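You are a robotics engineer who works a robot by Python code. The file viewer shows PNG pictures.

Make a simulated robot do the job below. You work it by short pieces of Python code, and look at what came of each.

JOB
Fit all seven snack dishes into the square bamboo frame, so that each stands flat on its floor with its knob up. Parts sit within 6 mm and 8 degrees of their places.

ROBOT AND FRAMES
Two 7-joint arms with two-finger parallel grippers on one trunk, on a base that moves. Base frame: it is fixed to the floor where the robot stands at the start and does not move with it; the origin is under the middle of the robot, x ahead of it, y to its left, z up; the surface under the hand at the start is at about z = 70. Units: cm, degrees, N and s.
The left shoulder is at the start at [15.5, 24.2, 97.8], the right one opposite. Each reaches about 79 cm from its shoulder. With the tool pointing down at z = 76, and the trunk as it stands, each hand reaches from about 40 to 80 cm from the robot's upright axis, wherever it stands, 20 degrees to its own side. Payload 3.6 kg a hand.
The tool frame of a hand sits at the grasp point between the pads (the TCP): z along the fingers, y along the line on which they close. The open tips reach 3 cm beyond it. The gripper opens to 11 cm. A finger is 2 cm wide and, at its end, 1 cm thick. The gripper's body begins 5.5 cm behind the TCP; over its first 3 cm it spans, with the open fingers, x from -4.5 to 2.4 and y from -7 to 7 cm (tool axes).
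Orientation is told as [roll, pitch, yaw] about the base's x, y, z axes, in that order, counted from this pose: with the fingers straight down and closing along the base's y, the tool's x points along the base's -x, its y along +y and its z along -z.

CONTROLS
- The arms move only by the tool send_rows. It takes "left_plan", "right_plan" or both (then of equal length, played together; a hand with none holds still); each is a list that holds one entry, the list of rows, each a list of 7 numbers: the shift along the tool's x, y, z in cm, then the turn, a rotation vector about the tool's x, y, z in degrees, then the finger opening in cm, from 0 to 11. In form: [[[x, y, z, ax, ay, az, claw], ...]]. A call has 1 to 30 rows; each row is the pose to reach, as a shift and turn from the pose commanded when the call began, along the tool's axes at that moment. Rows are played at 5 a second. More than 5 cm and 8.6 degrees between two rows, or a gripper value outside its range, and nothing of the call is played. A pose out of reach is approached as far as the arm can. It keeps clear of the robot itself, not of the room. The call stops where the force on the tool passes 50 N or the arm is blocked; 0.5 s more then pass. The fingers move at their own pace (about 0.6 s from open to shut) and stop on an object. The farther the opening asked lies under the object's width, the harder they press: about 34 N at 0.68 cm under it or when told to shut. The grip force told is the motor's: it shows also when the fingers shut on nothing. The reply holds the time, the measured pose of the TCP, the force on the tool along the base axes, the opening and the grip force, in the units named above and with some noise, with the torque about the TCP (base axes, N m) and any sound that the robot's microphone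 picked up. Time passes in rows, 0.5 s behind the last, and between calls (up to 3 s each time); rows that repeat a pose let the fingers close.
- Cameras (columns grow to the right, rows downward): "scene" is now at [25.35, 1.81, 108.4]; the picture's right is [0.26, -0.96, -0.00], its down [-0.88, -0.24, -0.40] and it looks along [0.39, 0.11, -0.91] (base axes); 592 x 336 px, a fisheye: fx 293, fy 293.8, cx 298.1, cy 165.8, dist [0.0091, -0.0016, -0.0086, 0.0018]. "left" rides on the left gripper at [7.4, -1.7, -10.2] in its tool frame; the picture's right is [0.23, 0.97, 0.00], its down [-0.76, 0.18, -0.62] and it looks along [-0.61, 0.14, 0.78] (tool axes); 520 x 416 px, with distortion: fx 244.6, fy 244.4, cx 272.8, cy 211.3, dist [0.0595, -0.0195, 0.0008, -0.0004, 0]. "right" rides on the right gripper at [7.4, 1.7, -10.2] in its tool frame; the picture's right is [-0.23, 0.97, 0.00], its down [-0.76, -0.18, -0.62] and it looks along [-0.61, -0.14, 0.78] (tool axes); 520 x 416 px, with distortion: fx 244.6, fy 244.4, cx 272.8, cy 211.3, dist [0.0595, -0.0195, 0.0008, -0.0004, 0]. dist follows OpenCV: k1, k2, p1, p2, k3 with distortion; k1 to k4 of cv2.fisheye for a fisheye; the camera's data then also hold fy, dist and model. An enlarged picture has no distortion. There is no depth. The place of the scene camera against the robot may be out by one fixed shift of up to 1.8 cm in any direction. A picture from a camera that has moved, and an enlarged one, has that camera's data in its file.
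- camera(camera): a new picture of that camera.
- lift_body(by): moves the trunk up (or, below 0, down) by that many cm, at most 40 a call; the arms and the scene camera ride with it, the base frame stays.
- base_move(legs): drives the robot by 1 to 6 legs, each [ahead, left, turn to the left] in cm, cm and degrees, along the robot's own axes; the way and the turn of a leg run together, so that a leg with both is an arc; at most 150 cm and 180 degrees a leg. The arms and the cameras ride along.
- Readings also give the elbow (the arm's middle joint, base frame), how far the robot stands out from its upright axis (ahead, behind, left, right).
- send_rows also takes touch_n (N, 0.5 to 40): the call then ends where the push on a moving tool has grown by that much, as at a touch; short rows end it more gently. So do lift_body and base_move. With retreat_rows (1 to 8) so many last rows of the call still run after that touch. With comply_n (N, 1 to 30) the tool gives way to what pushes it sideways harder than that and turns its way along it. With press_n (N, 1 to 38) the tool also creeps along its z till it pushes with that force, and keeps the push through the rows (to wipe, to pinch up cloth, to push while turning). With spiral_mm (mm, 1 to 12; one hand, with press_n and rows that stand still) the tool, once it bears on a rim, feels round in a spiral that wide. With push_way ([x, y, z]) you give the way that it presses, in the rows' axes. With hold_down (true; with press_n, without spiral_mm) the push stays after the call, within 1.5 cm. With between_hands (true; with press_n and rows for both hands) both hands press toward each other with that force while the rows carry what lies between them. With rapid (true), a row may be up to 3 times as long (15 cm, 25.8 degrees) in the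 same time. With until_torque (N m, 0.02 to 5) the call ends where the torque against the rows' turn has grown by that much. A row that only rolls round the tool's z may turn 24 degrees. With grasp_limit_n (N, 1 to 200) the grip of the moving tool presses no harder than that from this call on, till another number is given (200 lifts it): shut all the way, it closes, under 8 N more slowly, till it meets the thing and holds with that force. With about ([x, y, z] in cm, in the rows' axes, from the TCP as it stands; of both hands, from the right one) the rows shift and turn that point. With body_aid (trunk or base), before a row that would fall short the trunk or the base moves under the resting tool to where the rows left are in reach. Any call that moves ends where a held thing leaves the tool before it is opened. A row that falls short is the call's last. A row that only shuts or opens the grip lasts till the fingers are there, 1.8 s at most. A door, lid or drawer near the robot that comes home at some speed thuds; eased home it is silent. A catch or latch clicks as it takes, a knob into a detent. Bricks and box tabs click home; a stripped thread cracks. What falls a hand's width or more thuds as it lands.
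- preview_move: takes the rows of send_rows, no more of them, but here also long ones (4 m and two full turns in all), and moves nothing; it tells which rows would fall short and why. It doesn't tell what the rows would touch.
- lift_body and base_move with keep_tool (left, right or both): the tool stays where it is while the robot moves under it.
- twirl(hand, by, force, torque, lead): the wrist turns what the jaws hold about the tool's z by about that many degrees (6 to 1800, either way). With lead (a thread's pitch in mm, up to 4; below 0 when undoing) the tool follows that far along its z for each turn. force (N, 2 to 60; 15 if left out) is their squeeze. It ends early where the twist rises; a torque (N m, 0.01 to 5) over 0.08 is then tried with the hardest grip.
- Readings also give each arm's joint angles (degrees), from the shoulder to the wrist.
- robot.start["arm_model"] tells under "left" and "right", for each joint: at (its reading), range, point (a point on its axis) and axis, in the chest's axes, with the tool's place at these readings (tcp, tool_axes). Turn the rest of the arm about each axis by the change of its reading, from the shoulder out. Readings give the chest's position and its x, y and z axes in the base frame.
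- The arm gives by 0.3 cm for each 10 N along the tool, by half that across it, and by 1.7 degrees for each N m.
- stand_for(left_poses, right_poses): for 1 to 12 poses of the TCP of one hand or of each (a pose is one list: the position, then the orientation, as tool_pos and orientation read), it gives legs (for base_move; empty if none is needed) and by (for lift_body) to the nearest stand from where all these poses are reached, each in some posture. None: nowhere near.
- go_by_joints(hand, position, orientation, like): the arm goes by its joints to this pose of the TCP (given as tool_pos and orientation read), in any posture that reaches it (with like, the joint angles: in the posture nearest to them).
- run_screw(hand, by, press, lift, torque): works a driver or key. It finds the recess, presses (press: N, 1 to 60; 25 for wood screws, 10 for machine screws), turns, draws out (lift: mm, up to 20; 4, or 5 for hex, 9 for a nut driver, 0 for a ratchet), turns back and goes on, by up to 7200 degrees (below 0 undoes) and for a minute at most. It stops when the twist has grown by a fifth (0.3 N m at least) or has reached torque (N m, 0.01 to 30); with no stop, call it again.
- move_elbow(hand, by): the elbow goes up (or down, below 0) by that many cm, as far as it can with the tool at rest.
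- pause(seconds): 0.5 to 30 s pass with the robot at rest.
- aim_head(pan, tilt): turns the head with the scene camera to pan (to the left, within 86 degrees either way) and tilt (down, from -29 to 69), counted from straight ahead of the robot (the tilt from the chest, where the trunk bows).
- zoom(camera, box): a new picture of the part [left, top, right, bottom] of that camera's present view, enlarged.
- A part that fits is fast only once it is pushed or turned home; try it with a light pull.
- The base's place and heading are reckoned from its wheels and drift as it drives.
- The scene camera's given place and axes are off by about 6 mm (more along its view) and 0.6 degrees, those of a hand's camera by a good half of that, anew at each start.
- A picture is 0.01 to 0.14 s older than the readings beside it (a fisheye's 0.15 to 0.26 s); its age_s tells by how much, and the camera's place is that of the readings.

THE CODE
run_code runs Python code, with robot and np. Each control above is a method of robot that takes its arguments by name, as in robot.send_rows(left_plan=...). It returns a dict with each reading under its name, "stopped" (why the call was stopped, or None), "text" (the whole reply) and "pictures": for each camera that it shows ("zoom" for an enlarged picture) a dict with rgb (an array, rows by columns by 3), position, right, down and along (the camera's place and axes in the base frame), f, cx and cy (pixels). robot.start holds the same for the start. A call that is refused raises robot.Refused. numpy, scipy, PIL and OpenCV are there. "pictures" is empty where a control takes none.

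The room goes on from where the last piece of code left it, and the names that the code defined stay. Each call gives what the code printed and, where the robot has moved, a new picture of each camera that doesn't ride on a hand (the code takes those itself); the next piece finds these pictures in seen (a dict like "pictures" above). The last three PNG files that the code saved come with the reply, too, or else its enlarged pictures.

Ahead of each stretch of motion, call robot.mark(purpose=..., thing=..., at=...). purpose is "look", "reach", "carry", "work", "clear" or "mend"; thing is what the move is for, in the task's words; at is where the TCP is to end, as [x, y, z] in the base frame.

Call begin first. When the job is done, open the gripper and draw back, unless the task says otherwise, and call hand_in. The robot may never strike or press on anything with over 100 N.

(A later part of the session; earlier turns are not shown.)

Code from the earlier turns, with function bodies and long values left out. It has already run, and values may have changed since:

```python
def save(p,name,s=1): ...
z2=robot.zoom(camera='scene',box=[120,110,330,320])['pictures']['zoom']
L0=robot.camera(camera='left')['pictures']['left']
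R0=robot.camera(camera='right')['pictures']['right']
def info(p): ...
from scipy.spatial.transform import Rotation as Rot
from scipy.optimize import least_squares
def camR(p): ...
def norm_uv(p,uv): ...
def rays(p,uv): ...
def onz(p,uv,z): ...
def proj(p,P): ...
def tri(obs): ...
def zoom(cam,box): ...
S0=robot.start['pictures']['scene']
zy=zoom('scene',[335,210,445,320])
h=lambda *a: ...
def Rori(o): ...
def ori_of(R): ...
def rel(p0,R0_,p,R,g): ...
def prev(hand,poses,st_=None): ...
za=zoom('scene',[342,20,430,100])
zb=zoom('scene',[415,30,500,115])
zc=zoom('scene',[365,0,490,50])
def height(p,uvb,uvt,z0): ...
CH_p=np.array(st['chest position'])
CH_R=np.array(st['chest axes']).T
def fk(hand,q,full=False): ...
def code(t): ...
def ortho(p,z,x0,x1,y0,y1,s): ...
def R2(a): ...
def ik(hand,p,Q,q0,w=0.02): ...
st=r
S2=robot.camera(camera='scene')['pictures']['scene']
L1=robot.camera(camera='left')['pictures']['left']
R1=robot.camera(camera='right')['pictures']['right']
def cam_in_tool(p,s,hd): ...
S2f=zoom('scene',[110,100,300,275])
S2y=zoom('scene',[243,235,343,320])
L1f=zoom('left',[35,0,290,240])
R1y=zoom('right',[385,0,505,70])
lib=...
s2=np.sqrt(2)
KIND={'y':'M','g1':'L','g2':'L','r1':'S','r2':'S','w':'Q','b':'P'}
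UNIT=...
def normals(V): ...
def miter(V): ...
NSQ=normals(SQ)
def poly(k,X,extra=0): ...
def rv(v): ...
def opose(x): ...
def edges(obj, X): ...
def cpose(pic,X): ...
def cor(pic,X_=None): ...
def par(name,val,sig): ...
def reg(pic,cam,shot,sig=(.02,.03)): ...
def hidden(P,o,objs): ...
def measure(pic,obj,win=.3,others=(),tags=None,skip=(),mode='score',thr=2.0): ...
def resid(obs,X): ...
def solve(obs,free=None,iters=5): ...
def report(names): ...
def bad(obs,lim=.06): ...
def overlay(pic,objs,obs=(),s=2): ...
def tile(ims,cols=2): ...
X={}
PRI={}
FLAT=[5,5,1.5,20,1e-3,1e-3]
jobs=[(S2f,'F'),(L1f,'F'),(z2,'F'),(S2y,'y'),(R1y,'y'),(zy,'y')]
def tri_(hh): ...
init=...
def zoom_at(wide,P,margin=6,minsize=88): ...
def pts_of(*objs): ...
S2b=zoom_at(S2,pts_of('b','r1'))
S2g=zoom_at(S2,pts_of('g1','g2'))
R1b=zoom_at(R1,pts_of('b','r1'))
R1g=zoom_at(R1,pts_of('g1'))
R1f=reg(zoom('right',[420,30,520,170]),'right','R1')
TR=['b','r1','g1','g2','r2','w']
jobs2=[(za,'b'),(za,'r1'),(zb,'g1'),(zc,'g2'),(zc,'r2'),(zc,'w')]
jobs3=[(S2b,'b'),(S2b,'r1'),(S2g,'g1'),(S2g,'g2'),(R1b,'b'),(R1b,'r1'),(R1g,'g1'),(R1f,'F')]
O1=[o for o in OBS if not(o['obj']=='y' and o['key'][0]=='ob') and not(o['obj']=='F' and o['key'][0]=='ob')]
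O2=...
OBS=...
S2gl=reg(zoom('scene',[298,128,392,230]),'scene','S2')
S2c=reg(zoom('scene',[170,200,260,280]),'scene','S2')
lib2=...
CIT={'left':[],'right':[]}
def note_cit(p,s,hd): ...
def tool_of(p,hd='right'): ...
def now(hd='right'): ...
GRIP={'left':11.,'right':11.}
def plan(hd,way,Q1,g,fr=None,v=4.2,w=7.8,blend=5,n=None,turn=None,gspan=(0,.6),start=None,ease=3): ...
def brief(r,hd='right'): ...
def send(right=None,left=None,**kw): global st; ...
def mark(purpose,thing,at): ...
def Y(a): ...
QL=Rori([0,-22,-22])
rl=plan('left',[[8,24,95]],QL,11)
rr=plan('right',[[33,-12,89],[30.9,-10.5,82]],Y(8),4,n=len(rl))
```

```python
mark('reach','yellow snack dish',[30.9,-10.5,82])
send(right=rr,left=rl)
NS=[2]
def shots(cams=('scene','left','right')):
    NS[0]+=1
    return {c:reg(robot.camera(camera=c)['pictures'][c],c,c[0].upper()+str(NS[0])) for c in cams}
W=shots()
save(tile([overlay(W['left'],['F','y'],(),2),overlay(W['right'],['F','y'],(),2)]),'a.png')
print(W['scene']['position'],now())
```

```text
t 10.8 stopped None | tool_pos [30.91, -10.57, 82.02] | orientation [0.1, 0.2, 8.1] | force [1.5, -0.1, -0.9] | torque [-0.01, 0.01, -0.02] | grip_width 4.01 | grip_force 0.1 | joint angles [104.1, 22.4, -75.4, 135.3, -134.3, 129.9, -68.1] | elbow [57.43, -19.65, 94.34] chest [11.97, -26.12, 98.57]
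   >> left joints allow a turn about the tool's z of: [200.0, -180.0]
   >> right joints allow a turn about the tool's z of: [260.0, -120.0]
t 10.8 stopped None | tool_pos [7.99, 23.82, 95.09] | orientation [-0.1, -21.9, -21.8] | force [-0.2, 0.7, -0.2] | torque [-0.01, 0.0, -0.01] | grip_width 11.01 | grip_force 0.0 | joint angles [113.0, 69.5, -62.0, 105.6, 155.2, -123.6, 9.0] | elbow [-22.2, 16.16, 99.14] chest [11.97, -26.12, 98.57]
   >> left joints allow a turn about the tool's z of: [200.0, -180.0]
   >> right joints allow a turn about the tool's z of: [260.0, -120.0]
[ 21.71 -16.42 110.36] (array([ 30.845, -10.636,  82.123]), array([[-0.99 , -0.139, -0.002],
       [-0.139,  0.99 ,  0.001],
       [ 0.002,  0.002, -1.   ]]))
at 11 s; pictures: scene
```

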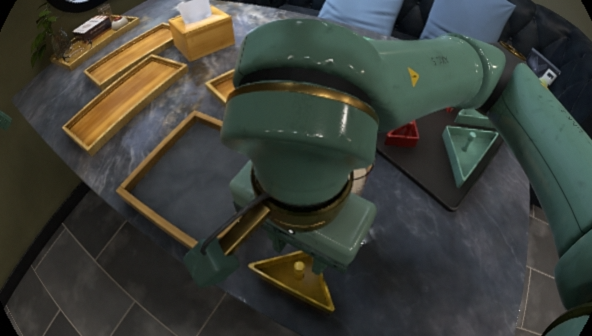

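View /workdir/runs/start0/a.png

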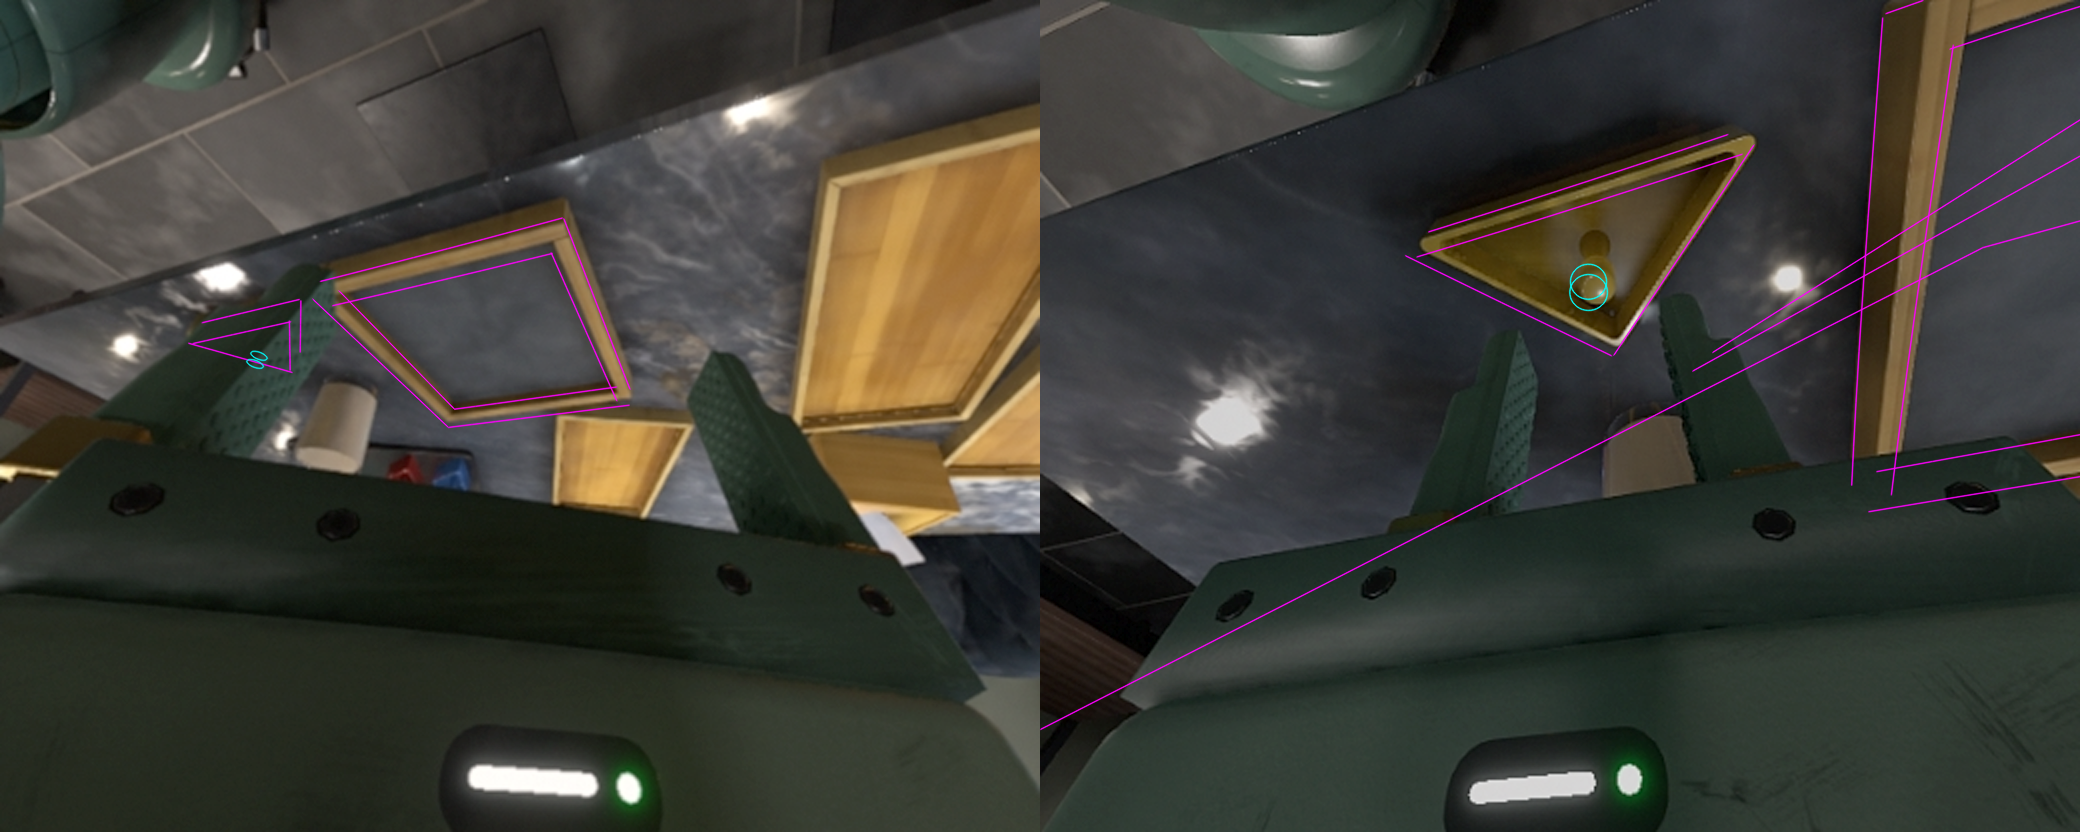

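```python
CON=[]
src_=lib[lib.index('def solve'):lib.index('def report')].replace("        ps=np.array","""        for terms,sg_ in CON:
            if all((n,i) in idx for n,i,c in terms):
                row=np.zeros(len(idx))
                for n,i,c in terms: row[idx.index((n,i))]=c/sg_
                Jw=np.vstack([Jw,row]);rw=np.r_[rw,sum(c*X[n][i] for n,i,c in terms)/sg_]
        ps=np.array""")
exec(src_)
CON.append(([('F',2,1),('fshape',3,-1),('y',2,-1)],.03))
for n in TR[1:]: CON.append(([('b',2,1),(n,2,-1)],.02))
PRI['fshape'][1][3]=1
W3=W
R3y=zoom_at(W['right'],pts_of('y'),12); L3f=zoom_at(W['left'],pts_of('F'),12); R3f=reg(zoom('right',[400,0,520,230]),'right','R3'); S3y=zoom_at(W['scene'],pts_of('y'))
JOBS=jobs+jobs2+jobs3+[(R3y,'y'),(L3f,'F'),(R3f,'F'),(S2c,'F')]
O4=measure(R3y,'y',.9,tags=('ot',))+measure(L3f,'F',1.2)+measure(R3f,'F',.8)
base=[o for o,e in zip(OBS,resid(OBS,X)) if abs(e).max()<.06]
solve(base+O4); bad(base+O4)
for win in (.2,.1):
    OBS=sum([measure(p,o,win,TR) for p,o in JOBS],[]); solve(OBS); bad(OBS)
report(['F','y']+TR+['shape','fshape','scene','scene0','left','right','L1','L3','R1','R3'])
KNOB=[(4.7,.7),(3.5,.7)]
save(tile([overlay(p,[o],OBS,2)[:900,:1000] for p,o in [(R3y,'y'),(L3f,'F'),(R3f,'F'),(S2y,'y')]],2),'a.png',.9)
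```

```text
n 82 median abs 0.0069
   S0 b ('ob', 3) [-0.085 -0.079]
   L3 F ('ob', 1) [-0.073 -0.084]
   L3 F ('ib', 3) [-1.406 -1.389]
n 97 median abs 0.0086
   S0 y ('ot', 1) [-0.055 -0.065]
   S0 y ('ob', 0) [-0.145 -0.148]
   S0 b ('ob', 3) [-0.086 -0.081]
   R1 g1 ('ob', 1) [-0.153 -0.125]
n 96 median abs 0.008
   S0 b ('ob', 3) [-0.103 -0.097]
   S0 r1 ('ob', 1) [-0.068 -0.066]
   R1 g1 ('ob', 1) [-0.174 -0.158]
F        [32.784 13.011 71.31  11.351  0.     0.   ] +- [0.033 0.043 0.128 0.117 0.001 0.001]
y        [ 30.931 -10.335  70.07   11.29   -0.      0.   ] +- [0.057 0.053 0.128 0.14  0.001 0.001]
b        [67.018 -2.65  70.566 -9.704 -0.    -0.   ] +- [0.084 0.08  0.14  0.151 0.001 0.001]
r1       [ 63.962  -9.592  70.585 -99.817  -0.     -0.   ] +- [0.086 0.077 0.14  0.195 0.001 0.001]
g1       [ 70.101 -21.013  70.584  80.272   0.     -0.   ] +- [0.112 0.095 0.14  0.142 0.001 0.001]
g2       [ 85.62  -21.949  70.571 -99.768  -0.     -0.   ] +- [0.142 0.121 0.142 0.152 0.001 0.001]
r2       [ 83.786 -13.136  70.569  80.235   0.     -0.   ] +- [0.131 0.111 0.142 0.316 0.001 0.001]
w        [78.507 -5.62  70.567 -9.765  0.     0.   ] +- [0.112 0.099 0.141 0.317 0.001 0.001]
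shape    [19.746  0.054  2.586  0.3    0.018] +- [0.086 0.013 0.022 0.1   0.012]
fshape   [20.122  1.179  1.782  1.129] +- [0.04  0.01  0.021 0.026]
scene    [ 1.025  0.328 -0.731 -0.381 -0.116 -0.228] +- [0.087 0.1   0.133 0.076 0.087 0.1  ]
scene0   [ 1.191 -0.616 -0.406 -0.486  0.285  0.421] +- [0.065 0.082 0.142 0.074 0.081 0.11 ]
left     [ 0.325  0.141  0.049 -0.181  0.603  0.129] +- [0.077 0.123 0.115 0.08  0.106 0.091]
right    [-0.179  0.222  0.041  0.009  0.094 -0.162] +- [0.067 0.085 0.125 0.084 0.084 0.102]
L1       [-0.009 -0.009  0.009  0.019 -0.005 -0.011] +- [0.02  0.019 0.02  0.028 0.029 0.029]
L3       [ 0.012  0.01  -0.008 -0.022  0.014  0.012] +- [0.02  0.019 0.02  0.028 0.029 0.029]
R1       [ 0.014 -0.002 -0.003  0.007  0.001  0.043] +- [0.019 0.019 0.019 0.029 0.028 0.027]
R3       [-0.015  0.004  0.003 -0.007  0.    -0.045] +- [0.019 0.019 0.019 0.029 0.028 0.028]
at 11 s; pictures: a.png
```

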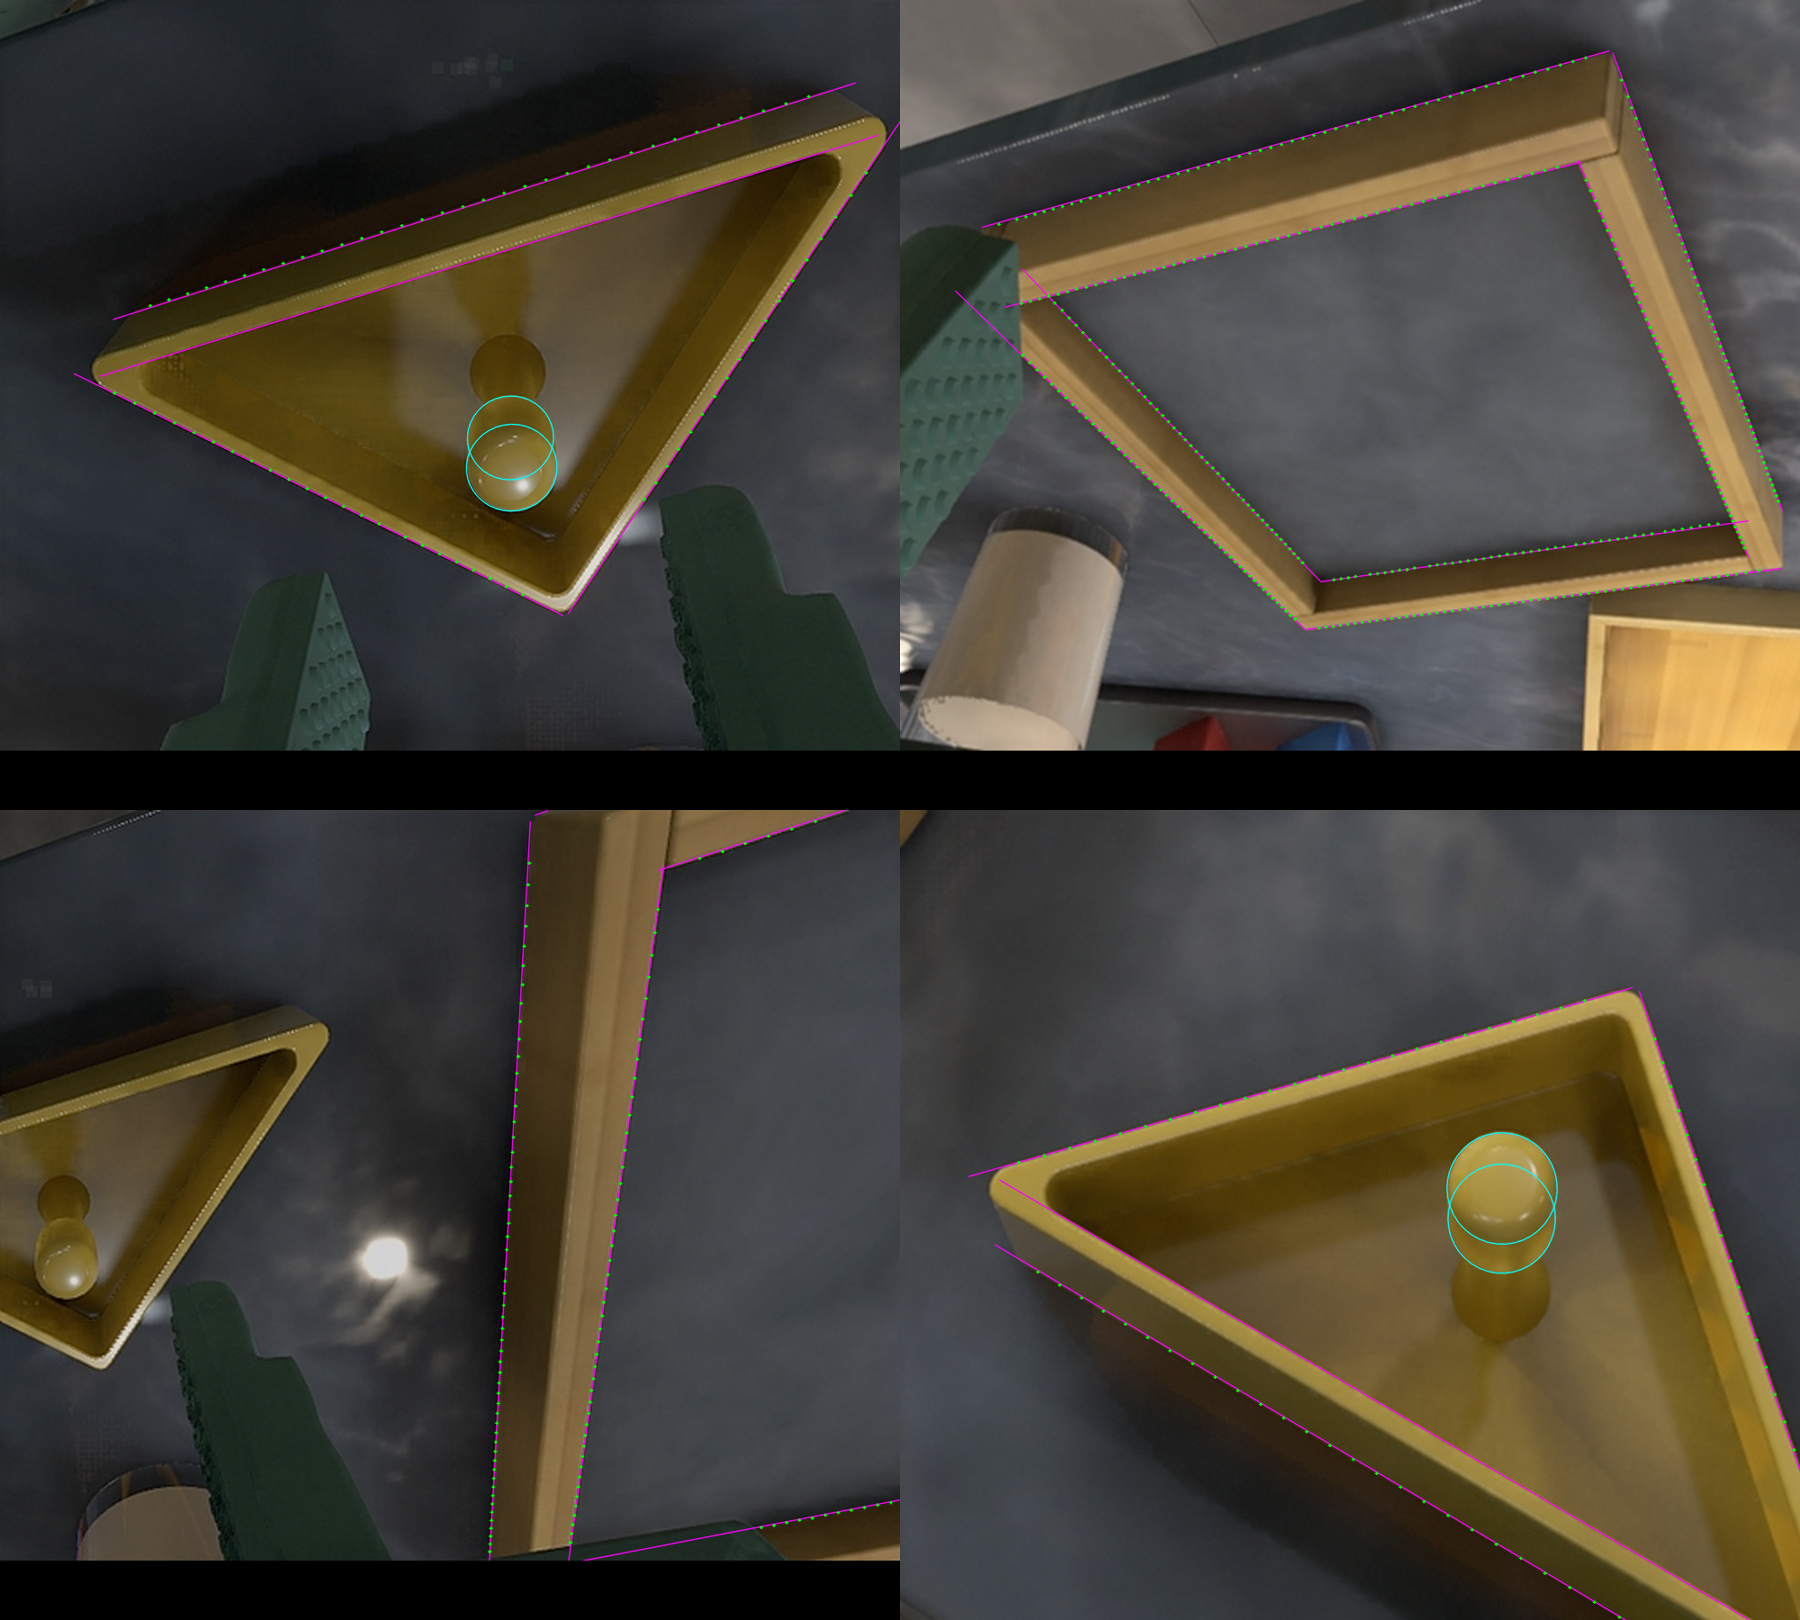

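```python
p,Q=tool_of(R3y); q=cor(R3y)
for uv,yy in [((326,573),-2),((661,498),2)]:
    d=Q.T@rays(q,(np.array(uv)+.5)/1.8-.5)[0];o=Q.T@(q['position']-p); print(o+d*(yy-o[1])/d[1])
ri=s2-1
SLOT={'g2':((0,2-2*ri),-90),'g1':((2-2*ri,0),180),'y':((-2+s2*ri,-2+s2*ri),-135),'r1':((-2+ri,1),0),'w':((-1,0),45),'r2':((0,-1+ri),90),'b':((.5,-1.5),0)}
def lpoly(n,xyt): return poly(KIND[n],X)@R2(xyt[2]).T+xyt[:2]
def rounded(V,r=.28):
    C=V-miter(V)*r; return C,r
def gaps(lay):
    out={};A=X['fshape'][0];P={n:rounded(lpoly(n,np.array(v))) for n,v in lay.items()}
    for n,(C,r) in P.items():
        for i,nn in enumerate(NSQ):
            g=A/2-(C@nn).max()-r
            if g<.9: out[n,'wall'+'LNRF'[i]]=g
    ks=list(P)
    for i,a in enumerate(ks):
        for b in ks[i+1:]:
            (Ca,r),(Cb,_)=P[a],P[b]; N=np.vstack([normals(Ca),-normals(Cb)])
            dd=(Cb[:,None]-Ca[None]).reshape(-1,2);N=np.vstack([N,dd/np.linalg.norm(dd,axis=1,keepdims=True)])
            g=((Cb@N.T).min(0)-(Ca@N.T).max(0)).max()-2*r
            if g<.9: out[a,b]=g
    return out
def pg(g): print({f'{a}-{b}':round(float(v)*10,1) for (a,b),v in g.items()})
lay0={n:np.r_[np.array(v[0])*19.95/4,v[1]] for n,v in SLOT.items()}
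pg(gaps(lay0))
G=np.r_[X['y'][:2],76.05]
rr=plan('right',[[G[0],G[1],79.5],G],Y(8),4,v=1.6,blend=1)
print(len(rr),robot.preview_move(right_plan=[rr])['text'])
```

```text
[ 0.708 -2.     3.338]
[ 3.113  2.    -1.58 ]
{'g2-wallL': 1.8, 'g2-wallN': 7.1, 'g2-wallF': 7.1, 'g1-wallL': 7.1, 'g1-wallR': 7.1, 'g1-wallF': 1.8, 'y-wallN': 1.7, 'y-wallR': 1.7, 'r1-wallL': 6.6, 'r1-wallN': 1.6, 'w-wallN': 3.3, 'b-wallR': 1.7, 'b-wallF': 6.9, 'g2-g1': 1.9, 'g2-r1': 1.7, 'g2-w': 1.9, 'g2-r2': 4.7, 'g1-w': 4.9, 'g1-r2': 1.7, 'g1-b': 1.9, 'y-w': 1.7, 'y-r2': 6.6, 'y-b': 1.7, 'r1-w': 1.6, 'w-r2': 1.6, 'w-b': 6.9, 'r2-b': 1.5}
7 every row is in reach
at 11 s; pictures: scene
```

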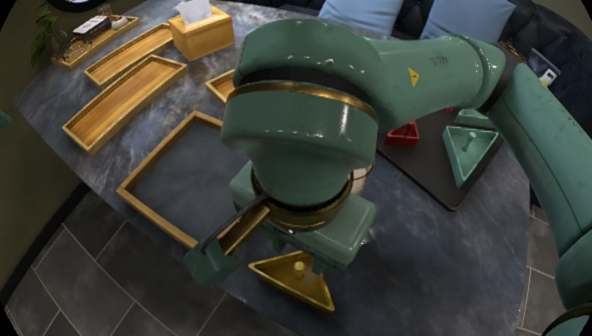

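```python
def grasp(n,yaw,name,dz=6.12):
    G=np.r_[X[n][:2],X[n][2]+dz]
    rr=plan('right',[[G[0],G[1],G[2]+3],G],Y(yaw),3.0,v=1.6,blend=1,gspan=(.3,1))
    for g in (2.2,1.6,1.0,.5,.5): rr.append(rr[-1][:6]+[g])
    t=robot.preview_move(right_plan=[rr])['text']; assert 'every row' in t,t
    mark('reach',name,G); return send(right=rr)
grasp('y',8,'yellow snack dish')
W=shots(); W4=W; print(now()[0],ori_of(now()[1]))
R4y=zoom_at(W['right'],pts_of('y'),12)
save(tile([overlay(W['left'],['F','y'],(),2),overlay(R4y,['y'],(),2)]),'a.png',.9)
```

```text
t 13.7 stopped None | tool_pos [31.02, -10.15, 75.98] | orientation [-0.1, 0.0, 8.1] | force [-0.1, -0.5, -0.3] | torque [-0.01, -0.01, 0.0] | grip_width 1.31 | grip_force 34.3 | joint angles [97.4, 23.4, -83.1, 134.1, -142.8, 124.7, -67.9] | elbow [57.25, -20.76, 90.66] chest [11.95, -26.13, 98.64]
   >> left_mean force: [-0.06, -0.3, -0.08]
   >> right_mean force: [0.01, 0.01, 0.14]
   >> right joints allow a turn about the tool's z of: [250.0, -120.0]
[ 30.896 -10.111  76.032] [-0.252 -0.007  8.099]
at 14 s; pictures: scene, a.png
```

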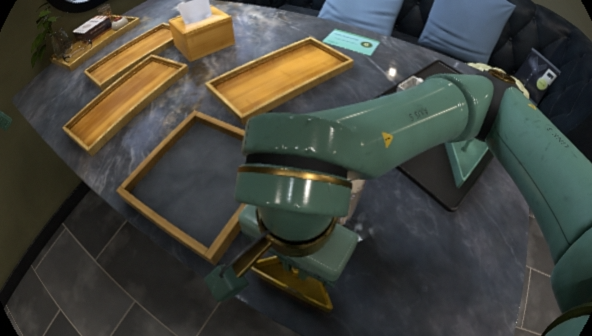

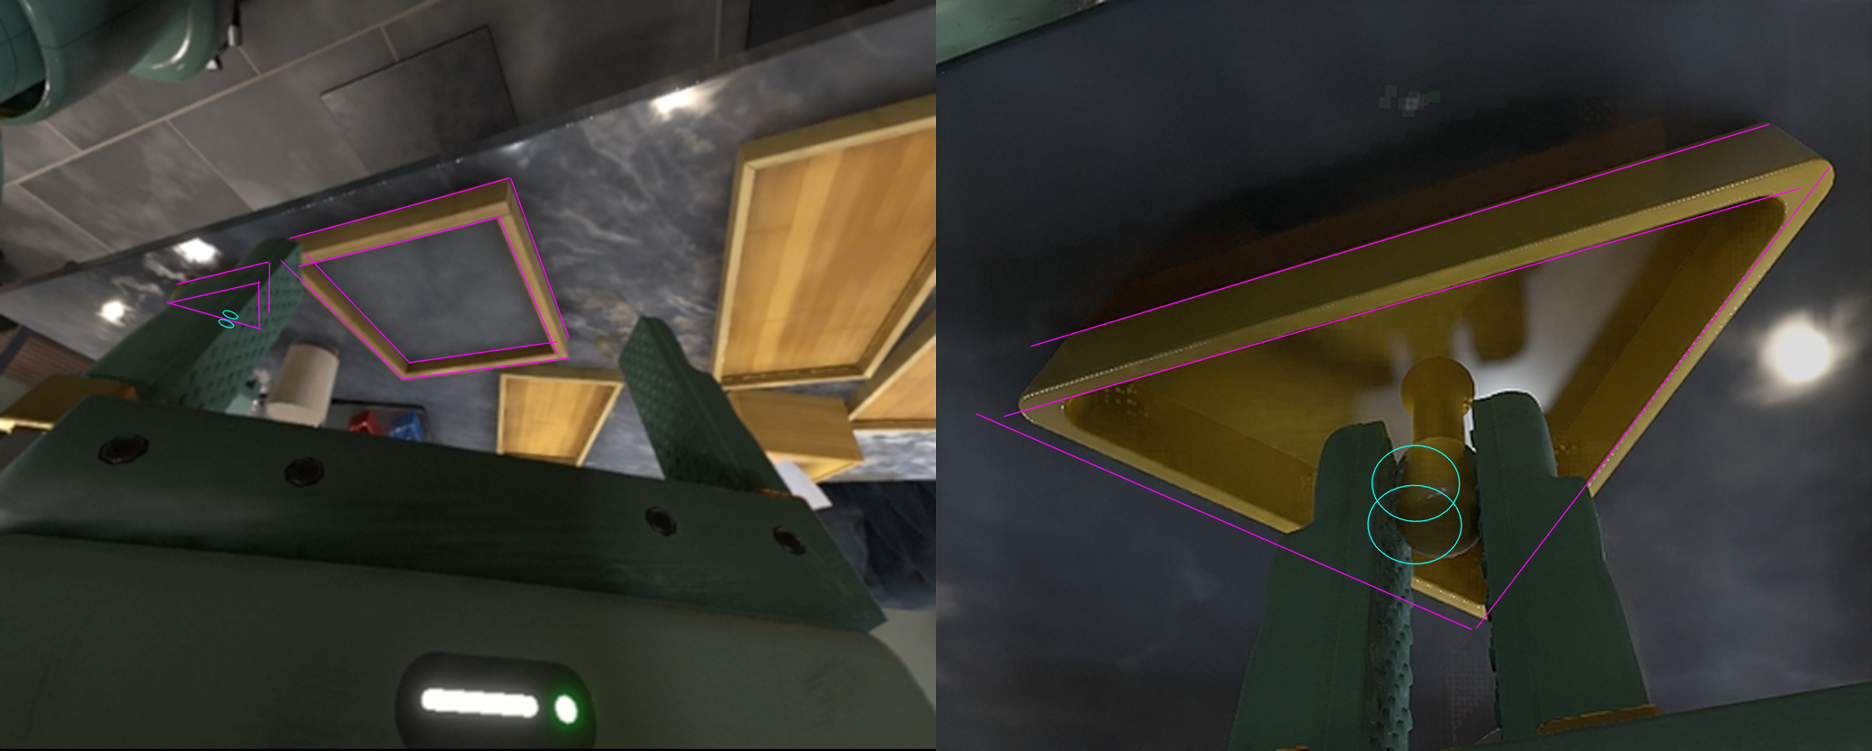

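```python
def setchest():
    global CH_p,CH_R
    CH_p=np.array(st['chest position']); CH_R=np.array(st['chest axes']).T
setchest()
def jac(q):
    p,Q=fk('right',q);J=np.zeros((6,7))
    for i in range(7):
        q2=q.copy();q2[i]+=.01;a,b=fk('right',q2);J[:,i]=np.r_[a-p,Rot.from_matrix(b@Q.T).as_rotvec()*30]/.01
    return p,Q,J
def sim(q,rows,sub=2):
    q=np.array(q,float);p0,Q0=fk('right',q);out=[];prev_=np.zeros(6)
    for r in rows:
        for k in range(sub):
            x=prev_+(np.array(r[:6])-prev_)*(k+1)/sub;pt=p0+Q0@x[:3];Qt=Q0@rv(x[3:])
            p,Q,J=jac(q);q+=np.linalg.pinv(J)@np.r_[pt-p,Rot.from_matrix(Qt@Q.T).as_rotvec()*30]
        prev_=np.array(r[:6]);out.append(q.copy())
    return np.array(out)
print(sim([104.1,22.4,-75.4,135.3,-134.3,129.9,-68.1],[[0,.1*k,1.2*k,0,0,0] for k in range(1,6)])[-1])
print(sim([131.3,60.4,-71.1,131.1,-112.4,140.3,-156.4],plan('right',[[33,-12,89],[30.9,-10.5,82]],Y(8),4,start=tool_of(R1)))[-1])
HELD=[1,1,.25,5,1,1]
par('y@4',X['y']+[0,.2,0,0,0,0],[1,1,.05,5,.3,.3]); CON.append(([('y',2,1),('y@4',2,-1)],.02))
S4y=zoom_at(W['scene'],pts_of('y')); R4f=reg(zoom('right',[410,0,520,220]),'right','R4')
for win in (.25,.1):
    O=measure(R4y,'y@4',win)+measure(S4y,'y@4',win)+measure(R4f,'F',win); solve(OBS+O,iters=3); bad(O)
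report(['y@4','y','F','shape','right','R4'])
def in_tool(obj,pic):
    p,Q=tool_of(pic);o,R=opose(X[obj]); return Q.T@(o-p),Q.T@R
IT=in_tool('y@4',R4y); print(IT)
OBS+=O
```

```text
[  97.714   23.391  -83.352  134.336 -142.52   124.003  -67.285]
[ 103.858   22.154  -75.305  135.112 -134.97   130.542  -68.296]
n 8 median abs 0.0058
n 8 median abs 0.0039
y@4      [30.87  -9.995 70.069 11.709  0.084  0.081] +- [0.06  0.056 0.047 0.199 0.28  0.238]
y        [ 30.963 -10.34   70.074  11.346  -0.      0.   ] +- [0.055 0.045 0.049 0.138 0.001 0.001]
F        [32.796 13.028 71.315 11.412  0.     0.   ] +- [0.032 0.035 0.056 0.114 0.001 0.001]
shape    [19.746  0.05   2.595  0.3    0.026] +- [0.083 0.013 0.021 0.1   0.011]
right    [-0.195  0.279  0.031  0.015  0.095 -0.216] +- [0.06  0.057 0.068 0.079 0.077 0.099]
R4       [-0.015  0.009  0.004 -0.007 -0.012 -0.005] +- [0.017 0.018 0.018 0.029 0.028 0.03 ]
(array([0.011, 0.145, 5.963]), array([[-0.998,  0.063, -0.001],
       [ 0.063,  0.998, -0.006],
       [ 0.001, -0.006, -1.   ]]))
at 14 s; pictures: 337_zoom.png, 338_zoom.png
```

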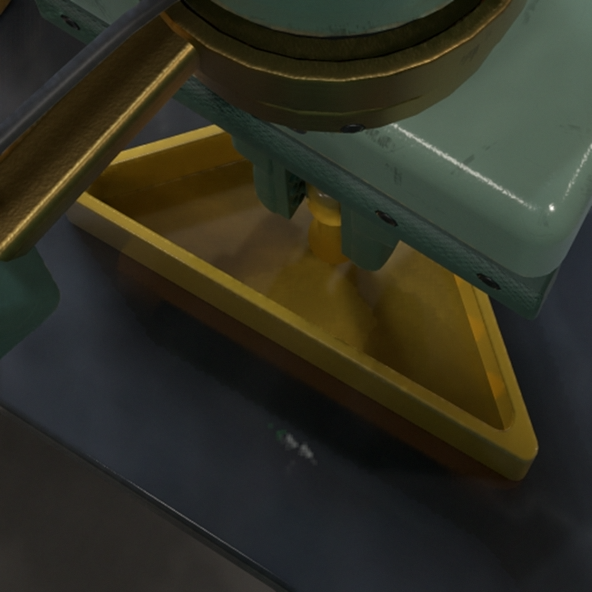

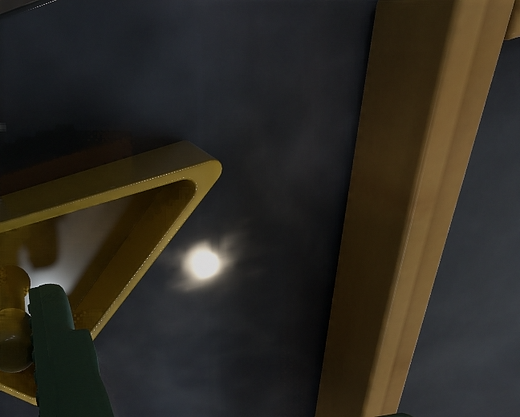

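```python
GL=np.array([42.5,-7.7,83.6])
def gdist(P):
    P=np.atleast_2d(P);return np.hypot(np.maximum(np.linalg.norm(P[:,:2]-GL[:2],axis=1)-3.8,0),np.maximum(P[:,2]-GL[2],0)).min()
BODY=np.array([[x,y,z] for x in np.linspace(-4.5,2.4,5) for y in np.linspace(-7,7,9) for z in (-5.5,-8.5)]+[[7.4+a,1.7+b,-8] for a in(-2.5,2.5) for b in (-2.5,2.5)])
def check(rows,q0=None,held=None,start=None,pr=True):
    qs=sim(q0 if q0 is not None else st['right_joint angles'],rows);p0,Q0=start or now();da=db=dd=99;ez=999
    for q,r in zip(qs,rows):
        _,_,pts=fk('right',q,True);p=p0+Q0@r[:3];Q=Q0@rv(r[3:6])
        da=min(da,gdist(np.vstack([np.linspace(pts[1],pts[3],12),np.linspace(pts[3],pts[5],15)])));ez=min(ez,pts[3][2])
        db=min(db,gdist(BODY@Q.T+p))
        if held:
            V=poly(KIND[held],X);V=np.vstack([np.linspace(V[i-1],V[i],12) for i in range(len(V))]);dd=min(dd,gdist((np.c_[V,np.zeros(len(V))]@IT[1].T+IT[0])@Q.T+p))
    if pr: print('rows',len(rows),'arm axis-glass %.1f body %.1f dish %.1f min elbow z %.1f'%(da,db,dd,ez),'q end',qs[-1].round(),'elbow',pts[3].round(1))
    return qs[-1]
def world(l,z=0):
    F=X['F']; return np.r_[F[:2]+R2(F[3])@np.array(l[:2]),F[2]+z],rv([0,0,F[3]+l[2]])
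def tool_for(l,z=0):
    o,R=world(l,z);Q=R@IT[1].T; return o-Q@IT[0],Q
def local(obj):
    F=X['F'];x=X[obj]; return np.r_[R2(-F[3])@(x[:2]-F[:2]),(x[3]-F[3]+180)%360-180]
ph,Qh=tool_for(lay0['y']+[.1,.1,0],2.4); print(ph,ori_of(Qh))
p0,Q0=now()
rr=plan('right',[p0+[-.3,.3,6],ph+[0,0,2.8],ph],Qh,.5,fr=[.02,.97,1],blend=2.5,v=3,w=8.3)
q=check(rr,held='y'); print(robot.preview_move(right_plan=[rr])['text'])
# look ahead through the whole job
pp,QQ=ph,Qh
for n,ya in [('g1',-170),('g2',-130),('b',-130),('r1',-170),('w',-140),('r2',-130)]:
    for tgt,y_ in ((X[n][:3]+[0,0,6.1],ya),(world(lay0[n],6.1)[0],ya+{'g1':111,'g2':21,'b':21,'r1':111,'w':66,'r2':21}[n])):
        r_=plan('right',[np.r_[pp[:2],85],[54,9,86],np.r_[tgt[:2],85],tgt],Y(y_),3,start=(pp,QQ))
        print(n,end=' ');q=check(r_,q,start=(pp,QQ));pp,QQ=tgt,Y(y_)
```

```text
[27.267  4.9   79.678] [  -0.347   -0.075 -127.197]
rows 21 arm axis-glass 4.9 body 3.6 dish 4.1 min elbow z 87.5 q end [  91.   -1.  -66.   98. -175.  153.   27.] elbow [ 47.2 -12.8  87.5]
every row is in reach
g1 rows 20 arm axis-glass 5.6 body 7.8 dish 99.0 min elbow z 88.3 q end [  57.   70.  -26.  104. -151.  131.   20.] elbow [ 61.5 -47.8  89.6]
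g1 rows 19 arm axis-glass 8.8 body 10.1 dish 99.0 min elbow z 90.1 q end [  99.    1.  -71.   67. -155.  127.  -50.] elbow [ 48.7 -12.4  91.7]
g2 rows 21 arm axis-glass 9.4 body 11.1 dish 99.0 min elbow z 92.3 q end [  91.   62.  -56.   57. -147.  119.  -45.] elbow [ 63.6 -40.4  93.2]
g2 rows 23 arm axis-glass 8.5 body 12.7 dish 99.0 min elbow z 92.1 q end [  98.  -17.  -63.   46. -168.  128.   -5.] elbow [39.6 -8.6 92.1]
b rows 16 arm axis-glass 9.1 body 13.3 dish 99.0 min elbow z 89.4 q end [  89.   41.  -54.   80. -160.  133.  -14.] elbow [ 61.7 -30.3  89.4]
b rows 15 arm axis-glass 6.6 body 3.6 dish 99.0 min elbow z 87.3 q end [  90.   10.  -65.   94. -169.  144.    2.] elbow [ 52.1 -16.4  87.3]
r1 rows 15 arm axis-glass 7.4 body 3.5 dish 99.0 min elbow z 86.1 q end [  74.   50.  -39.  101. -170.  146.   22.] elbow [ 61.7 -36.7  86.1]
r1 rows 19 arm axis-glass 8.7 body 11.6 dish 99.0 min elbow z 86.9 q end [  99.  -19.  -72.   56. -157.  126.  -40.] elbow [38.4 -8.3 92.3]
w rows 21 arm axis-glass 9.3 body 12.6 dish 99.0 min elbow z 92.1 q end [  95.   40.  -55.   52. -159.  124.  -23.] elbow [ 61.9 -28.9  92.1]
w rows 20 arm axis-glass 6.4 body 12.2 dish 99.0 min elbow z 90.0 q end [  96.   -7.  -71.   76. -161.  133.  -24.] elbow [ 44.5 -10.7  90. ]
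r2 rows 22 arm axis-glass 7.0 body 12.2 dish 99.0 min elbow z 90.6 q end [  96.   49.  -57.   48. -153.  120.  -41.] elbow [ 63.2 -33.2  93.1]
r2 rows 20 arm axis-glass 5.6 body 8.2 dish 99.0 min elbow z 88.2 q end [  92.    1.  -66.   83. -169.  141.    2.] elbow [ 48.2 -13.2  88.2]
at 14 s; pictures: scene
```

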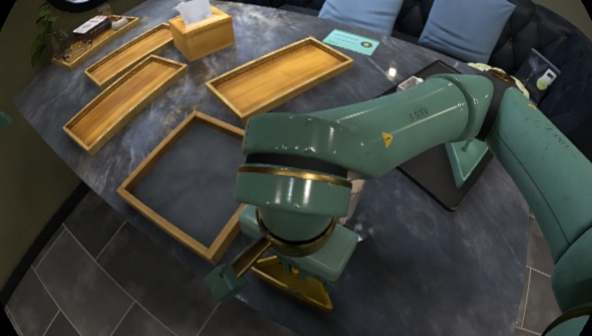

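```python
def elbow_up(q,by):
    q=np.array(q,float);p0,Q0,pts=fk('right',q,True);z0=pts[3][2]
    for dz in np.linspace(0,by,6)[1:]:
        def f(x):
            a,b,pt=fk('right',x,True);return np.r_[a-p0,Rot.from_matrix(b@Q0.T).as_rotvec()*30,pt[3][2]-z0-dz]
        q=least_squares(f,q).x
    return q
for by in (12,16):
  q=elbow_up(st['right_joint angles'],by);print(by,q.round())
  q=check(rr,q,held='y');pp,QQ=ph,Qh
  for n,ya in [('g1',-170),('g2',-130),('b',-130),('r1',-170),('w',-140),('r2',-130)]:
    for tgt,y_ in ((X[n][:3]+[0,0,6.1],ya),(world(lay0[n],6.1)[0],ya+{'g1':111,'g2':21,'b':21,'r1':111,'w':66,'r2':21}[n])):
        r_=plan('right',[np.r_[pp[:2],85],[54,9,86],np.r_[tgt[:2],85],tgt],Y(y_),3,start=(pp,QQ))
        print(n,end=' ');q=check(r_,q,start=(pp,QQ));pp,QQ=tgt,Y(y_)
```

```text
12 [ 123.   22. -105.  134. -117.   90.  -49.]
rows 21 arm axis-glass 14.2 body 3.6 dish 4.1 min elbow z 99.4 q end [ 115.    4.  -91.   98. -121.  107.   61.] elbow [ 50.3 -12.7  99.4]
g1 rows 20 arm axis-glass 16.3 body 7.8 dish 99.0 min elbow z 98.6 q end [ 121.   79. -104.  104. -121.  102.   39.] elbow [ 62.4 -48.7  98.6]
g1 rows 19 arm axis-glass 15.2 body 10.1 dish 99.0 min elbow z 98.8 q end [ 117.    3. -100.   67. -113.   99.  -33.] elbow [ 49.6 -12.3  99.8]
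g2 rows 21 arm axis-glass 15.9 body 11.1 dish 99.0 min elbow z 99.2 q end [ 120.   64. -108.   57. -111.   99.  -34.] elbow [ 64.  -40.7  99.2]
g2 rows 23 arm axis-glass 14.6 body 12.7 dish 99.0 min elbow z 98.5 q end [ 114.  -14.  -97.   46. -116.  103.   12.] elbow [41.1 -8.4 98.5]
b rows 16 arm axis-glass 15.3 body 13.3 dish 99.0 min elbow z 99.1 q end [ 116.   46. -101.   80. -116.  100.    7.] elbow [ 63.1 -31.   99.1]
b rows 15 arm axis-glass 14.0 body 3.6 dish 99.0 min elbow z 99.0 q end [ 115.   15.  -95.   94. -120.  103.   32.] elbow [ 54.7 -16.3  99. ]
r1 rows 15 arm axis-glass 14.9 body 3.5 dish 99.0 min elbow z 98.3 q end [ 114.   60.  -97.  101. -122.  103.   54.] elbow [ 64.1 -38.3  98.3]
r1 rows 19 arm axis-glass 15.6 body 11.6 dish 99.0 min elbow z 98.7 q end [ 116.  -18.  -99.   56. -112.  101.  -24.] elbow [39.3 -8.  99.4]
w rows 21 arm axis-glass 16.2 body 12.6 dish 99.0 min elbow z 98.7 q end [ 115.   43. -102.   52. -113.  100.   -9.] elbow [ 62.7 -29.6  98.7]
w rows 20 arm axis-glass 15.1 body 12.2 dish 99.0 min elbow z 99.2 q end [ 116.   -5.  -97.   76. -115.  100.   -2.] elbow [ 46.  -10.3  99.6]
r2 rows 22 arm axis-glass 15.8 body 12.2 dish 99.0 min elbow z 98.8 q end [ 117.   51. -105.   48. -110.  100.  -30.] elbow [ 63.6 -33.5  98.8]
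r2 rows 20 arm axis-glass 14.4 body 8.2 dish 99.0 min elbow z 99.0 q end [ 115.    5.  -96.   83. -119.  102.   30.] elbow [ 50.6 -12.9  99. ]
16 [ 131.   19. -112.  134. -110.   79.  -44.]
rows 21 arm axis-glass 14.6 body 3.6 dish 4.1 min elbow z 104.6 q end [ 126.    3. -102.   98. -105.   92.   67.] elbow [ 49.4 -12.9 104.6]
g1 rows 20 arm axis-glass 18.9 body 7.8 dish 99.0 min elbow z 100.7 q end [ 139.   77. -125.  104. -115.   96.   41.] elbow [ 62.4 -48.4 100.7]
g1 rows 19 arm axis-glass 16.8 body 10.1 dish 99.0 min elbow z 100.9 q end [ 123.    1. -110.   67.  -99.   91.  -31.] elbow [ 48.8 -12.1 102.6]
g2 rows 21 arm axis-glass 17.5 body 11.1 dish 99.0 min elbow z 101.1 q end [ 129.   62. -125.   57. -100.   93.  -32.] elbow [ 63.9 -40.1 101.1]
g2 rows 23 arm axis-glass 16.4 body 12.7 dish 99.0 min elbow z 100.6 q end [ 119.  -16. -109.   46.  -99.   96.   14.] elbow [ 40.5  -8.4 100.6]
b rows 16 arm axis-glass 17.1 body 13.3 dish 99.0 min elbow z 101.2 q end [ 126.   44. -117.   80. -103.   90.   10.] elbow [ 62.6 -30.3 102.5]
b rows 15 arm axis-glass 15.5 body 3.6 dish 99.0 min elbow z 103.0 q end [ 125.   13. -108.   94. -105.   89.   36.] elbow [ 53.7 -16.  103.7]
r1 rows 15 arm axis-glass 16.4 body 3.5 dish 99.0 min elbow z 102.4 q end [ 130.   57. -117.  101. -110.   91.   59.] elbow [ 63.7 -37.7 102.4]
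r1 rows 19 arm axis-glass 17.6 body 11.6 dish 99.0 min elbow z 101.7 q end [ 122.  -19. -108.   56.  -98.   93.  -22.] elbow [ 38.6  -8.1 101.7]
w rows 21 arm axis-glass 18.2 body 12.6 dish 99.0 min elbow z 100.8 q end [ 122.   41. -118.   52.  -98.   93.   -7.] elbow [ 62.4 -29.  100.8]
w rows 20 arm axis-glass 17.3 body 12.2 dish 99.0 min elbow z 101.4 q end [ 124.   -6. -107.   76. -101.   90.    1.] elbow [ 45.  -10.3 103.1]
r2 rows 22 arm axis-glass 18.1 body 12.2 dish 99.0 min elbow z 100.7 q end [ 123.   49. -121.   48.  -97.   93.  -28.] elbow [ 63.4 -33.  100.7]
r2 rows 20 arm axis-glass 16.5 body 8.2 dish 99.0 min elbow z 101.2 q end [ 124.    3. -107.   83. -103.   90.   34.] elbow [ 49.6 -12.8 103.2]
at 14 s; pictures: none, as the robot has not moved
```

```python
mark('carry','yellow snack dish',ph)
st=robot.move_elbow(hand='right',by=12); brief(st); setchest()
assert st['right_elbow'][2]>100
p0,Q0=now()
rr=plan('right',[p0+[-.3,.3,6],ph+[0,0,2.8],ph],Qh,.5,fr=[.02,.97,1],blend=2.5,v=3,w=8.3)
q=check(rr,held='y'); t=robot.preview_move(right_plan=[rr])['text']; assert 'every row' in t,t
send(right=rr)
def held_obj(n,W):
    name=n+'@'+W['right']['shot'][1:];p,Q=tool_of(W['right']);o=p+Q@IT[0];R=Q@IT[1]
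    yaw=np.degrees(np.arctan2(R[1,0],R[0,0]));tl=Rot.from_matrix(R@rv([0,0,-yaw])).as_rotvec(degrees=True)
    par(name,np.r_[o,yaw,tl[:2]],[.3,.3,.08,2,.4,.4]);return name
W=shots();W5=W;ho=held_obj('y',W)
save(tile([overlay(W['left'],['F',ho],(),2),overlay(W['right'],['F',ho],(),2)]),'a.png',.9)
```

```text
t 15.0 stopped None | tool_pos [30.8, -10.23, 75.8] | orientation [-0.2, 0.0, 8.1] | force [0.1, -0.8, 0.1] | torque [-0.02, 0.01, 0.03] | grip_width 1.28 | grip_force 33.7 | joint angles [121.5, 22.0, -104.2, 134.3, -118.2, 91.3, -49.1] | elbow [57.29, -19.85, 101.75] chest [11.98, -26.11, 98.59]
rows 21 arm axis-glass 14.0 body 3.6 dish 4.1 min elbow z 98.5 q end [ 114.    4.  -90.   98. -124.  109.   61.] elbow [ 50.4 -12.7  98.5]
t 19.6 stopped None | tool_pos [27.42, 4.81, 79.84] | orientation [-0.5, 0.2, -127.3] | force [0.3, -0.8, -1.3] | torque [0.01, 0.02, 0.0] | grip_width 1.28 | grip_force 34.3 | joint angles [114.3, 4.8, -90.0, 98.8, -123.2, 108.6, 61.2] | elbow [50.56, -13.02, 98.63] chest [11.97, -26.11, 98.59]
   >> right joints allow a turn about the tool's z of: [130.0, -240.0]
at 20 s; pictures: scene, a.png
```

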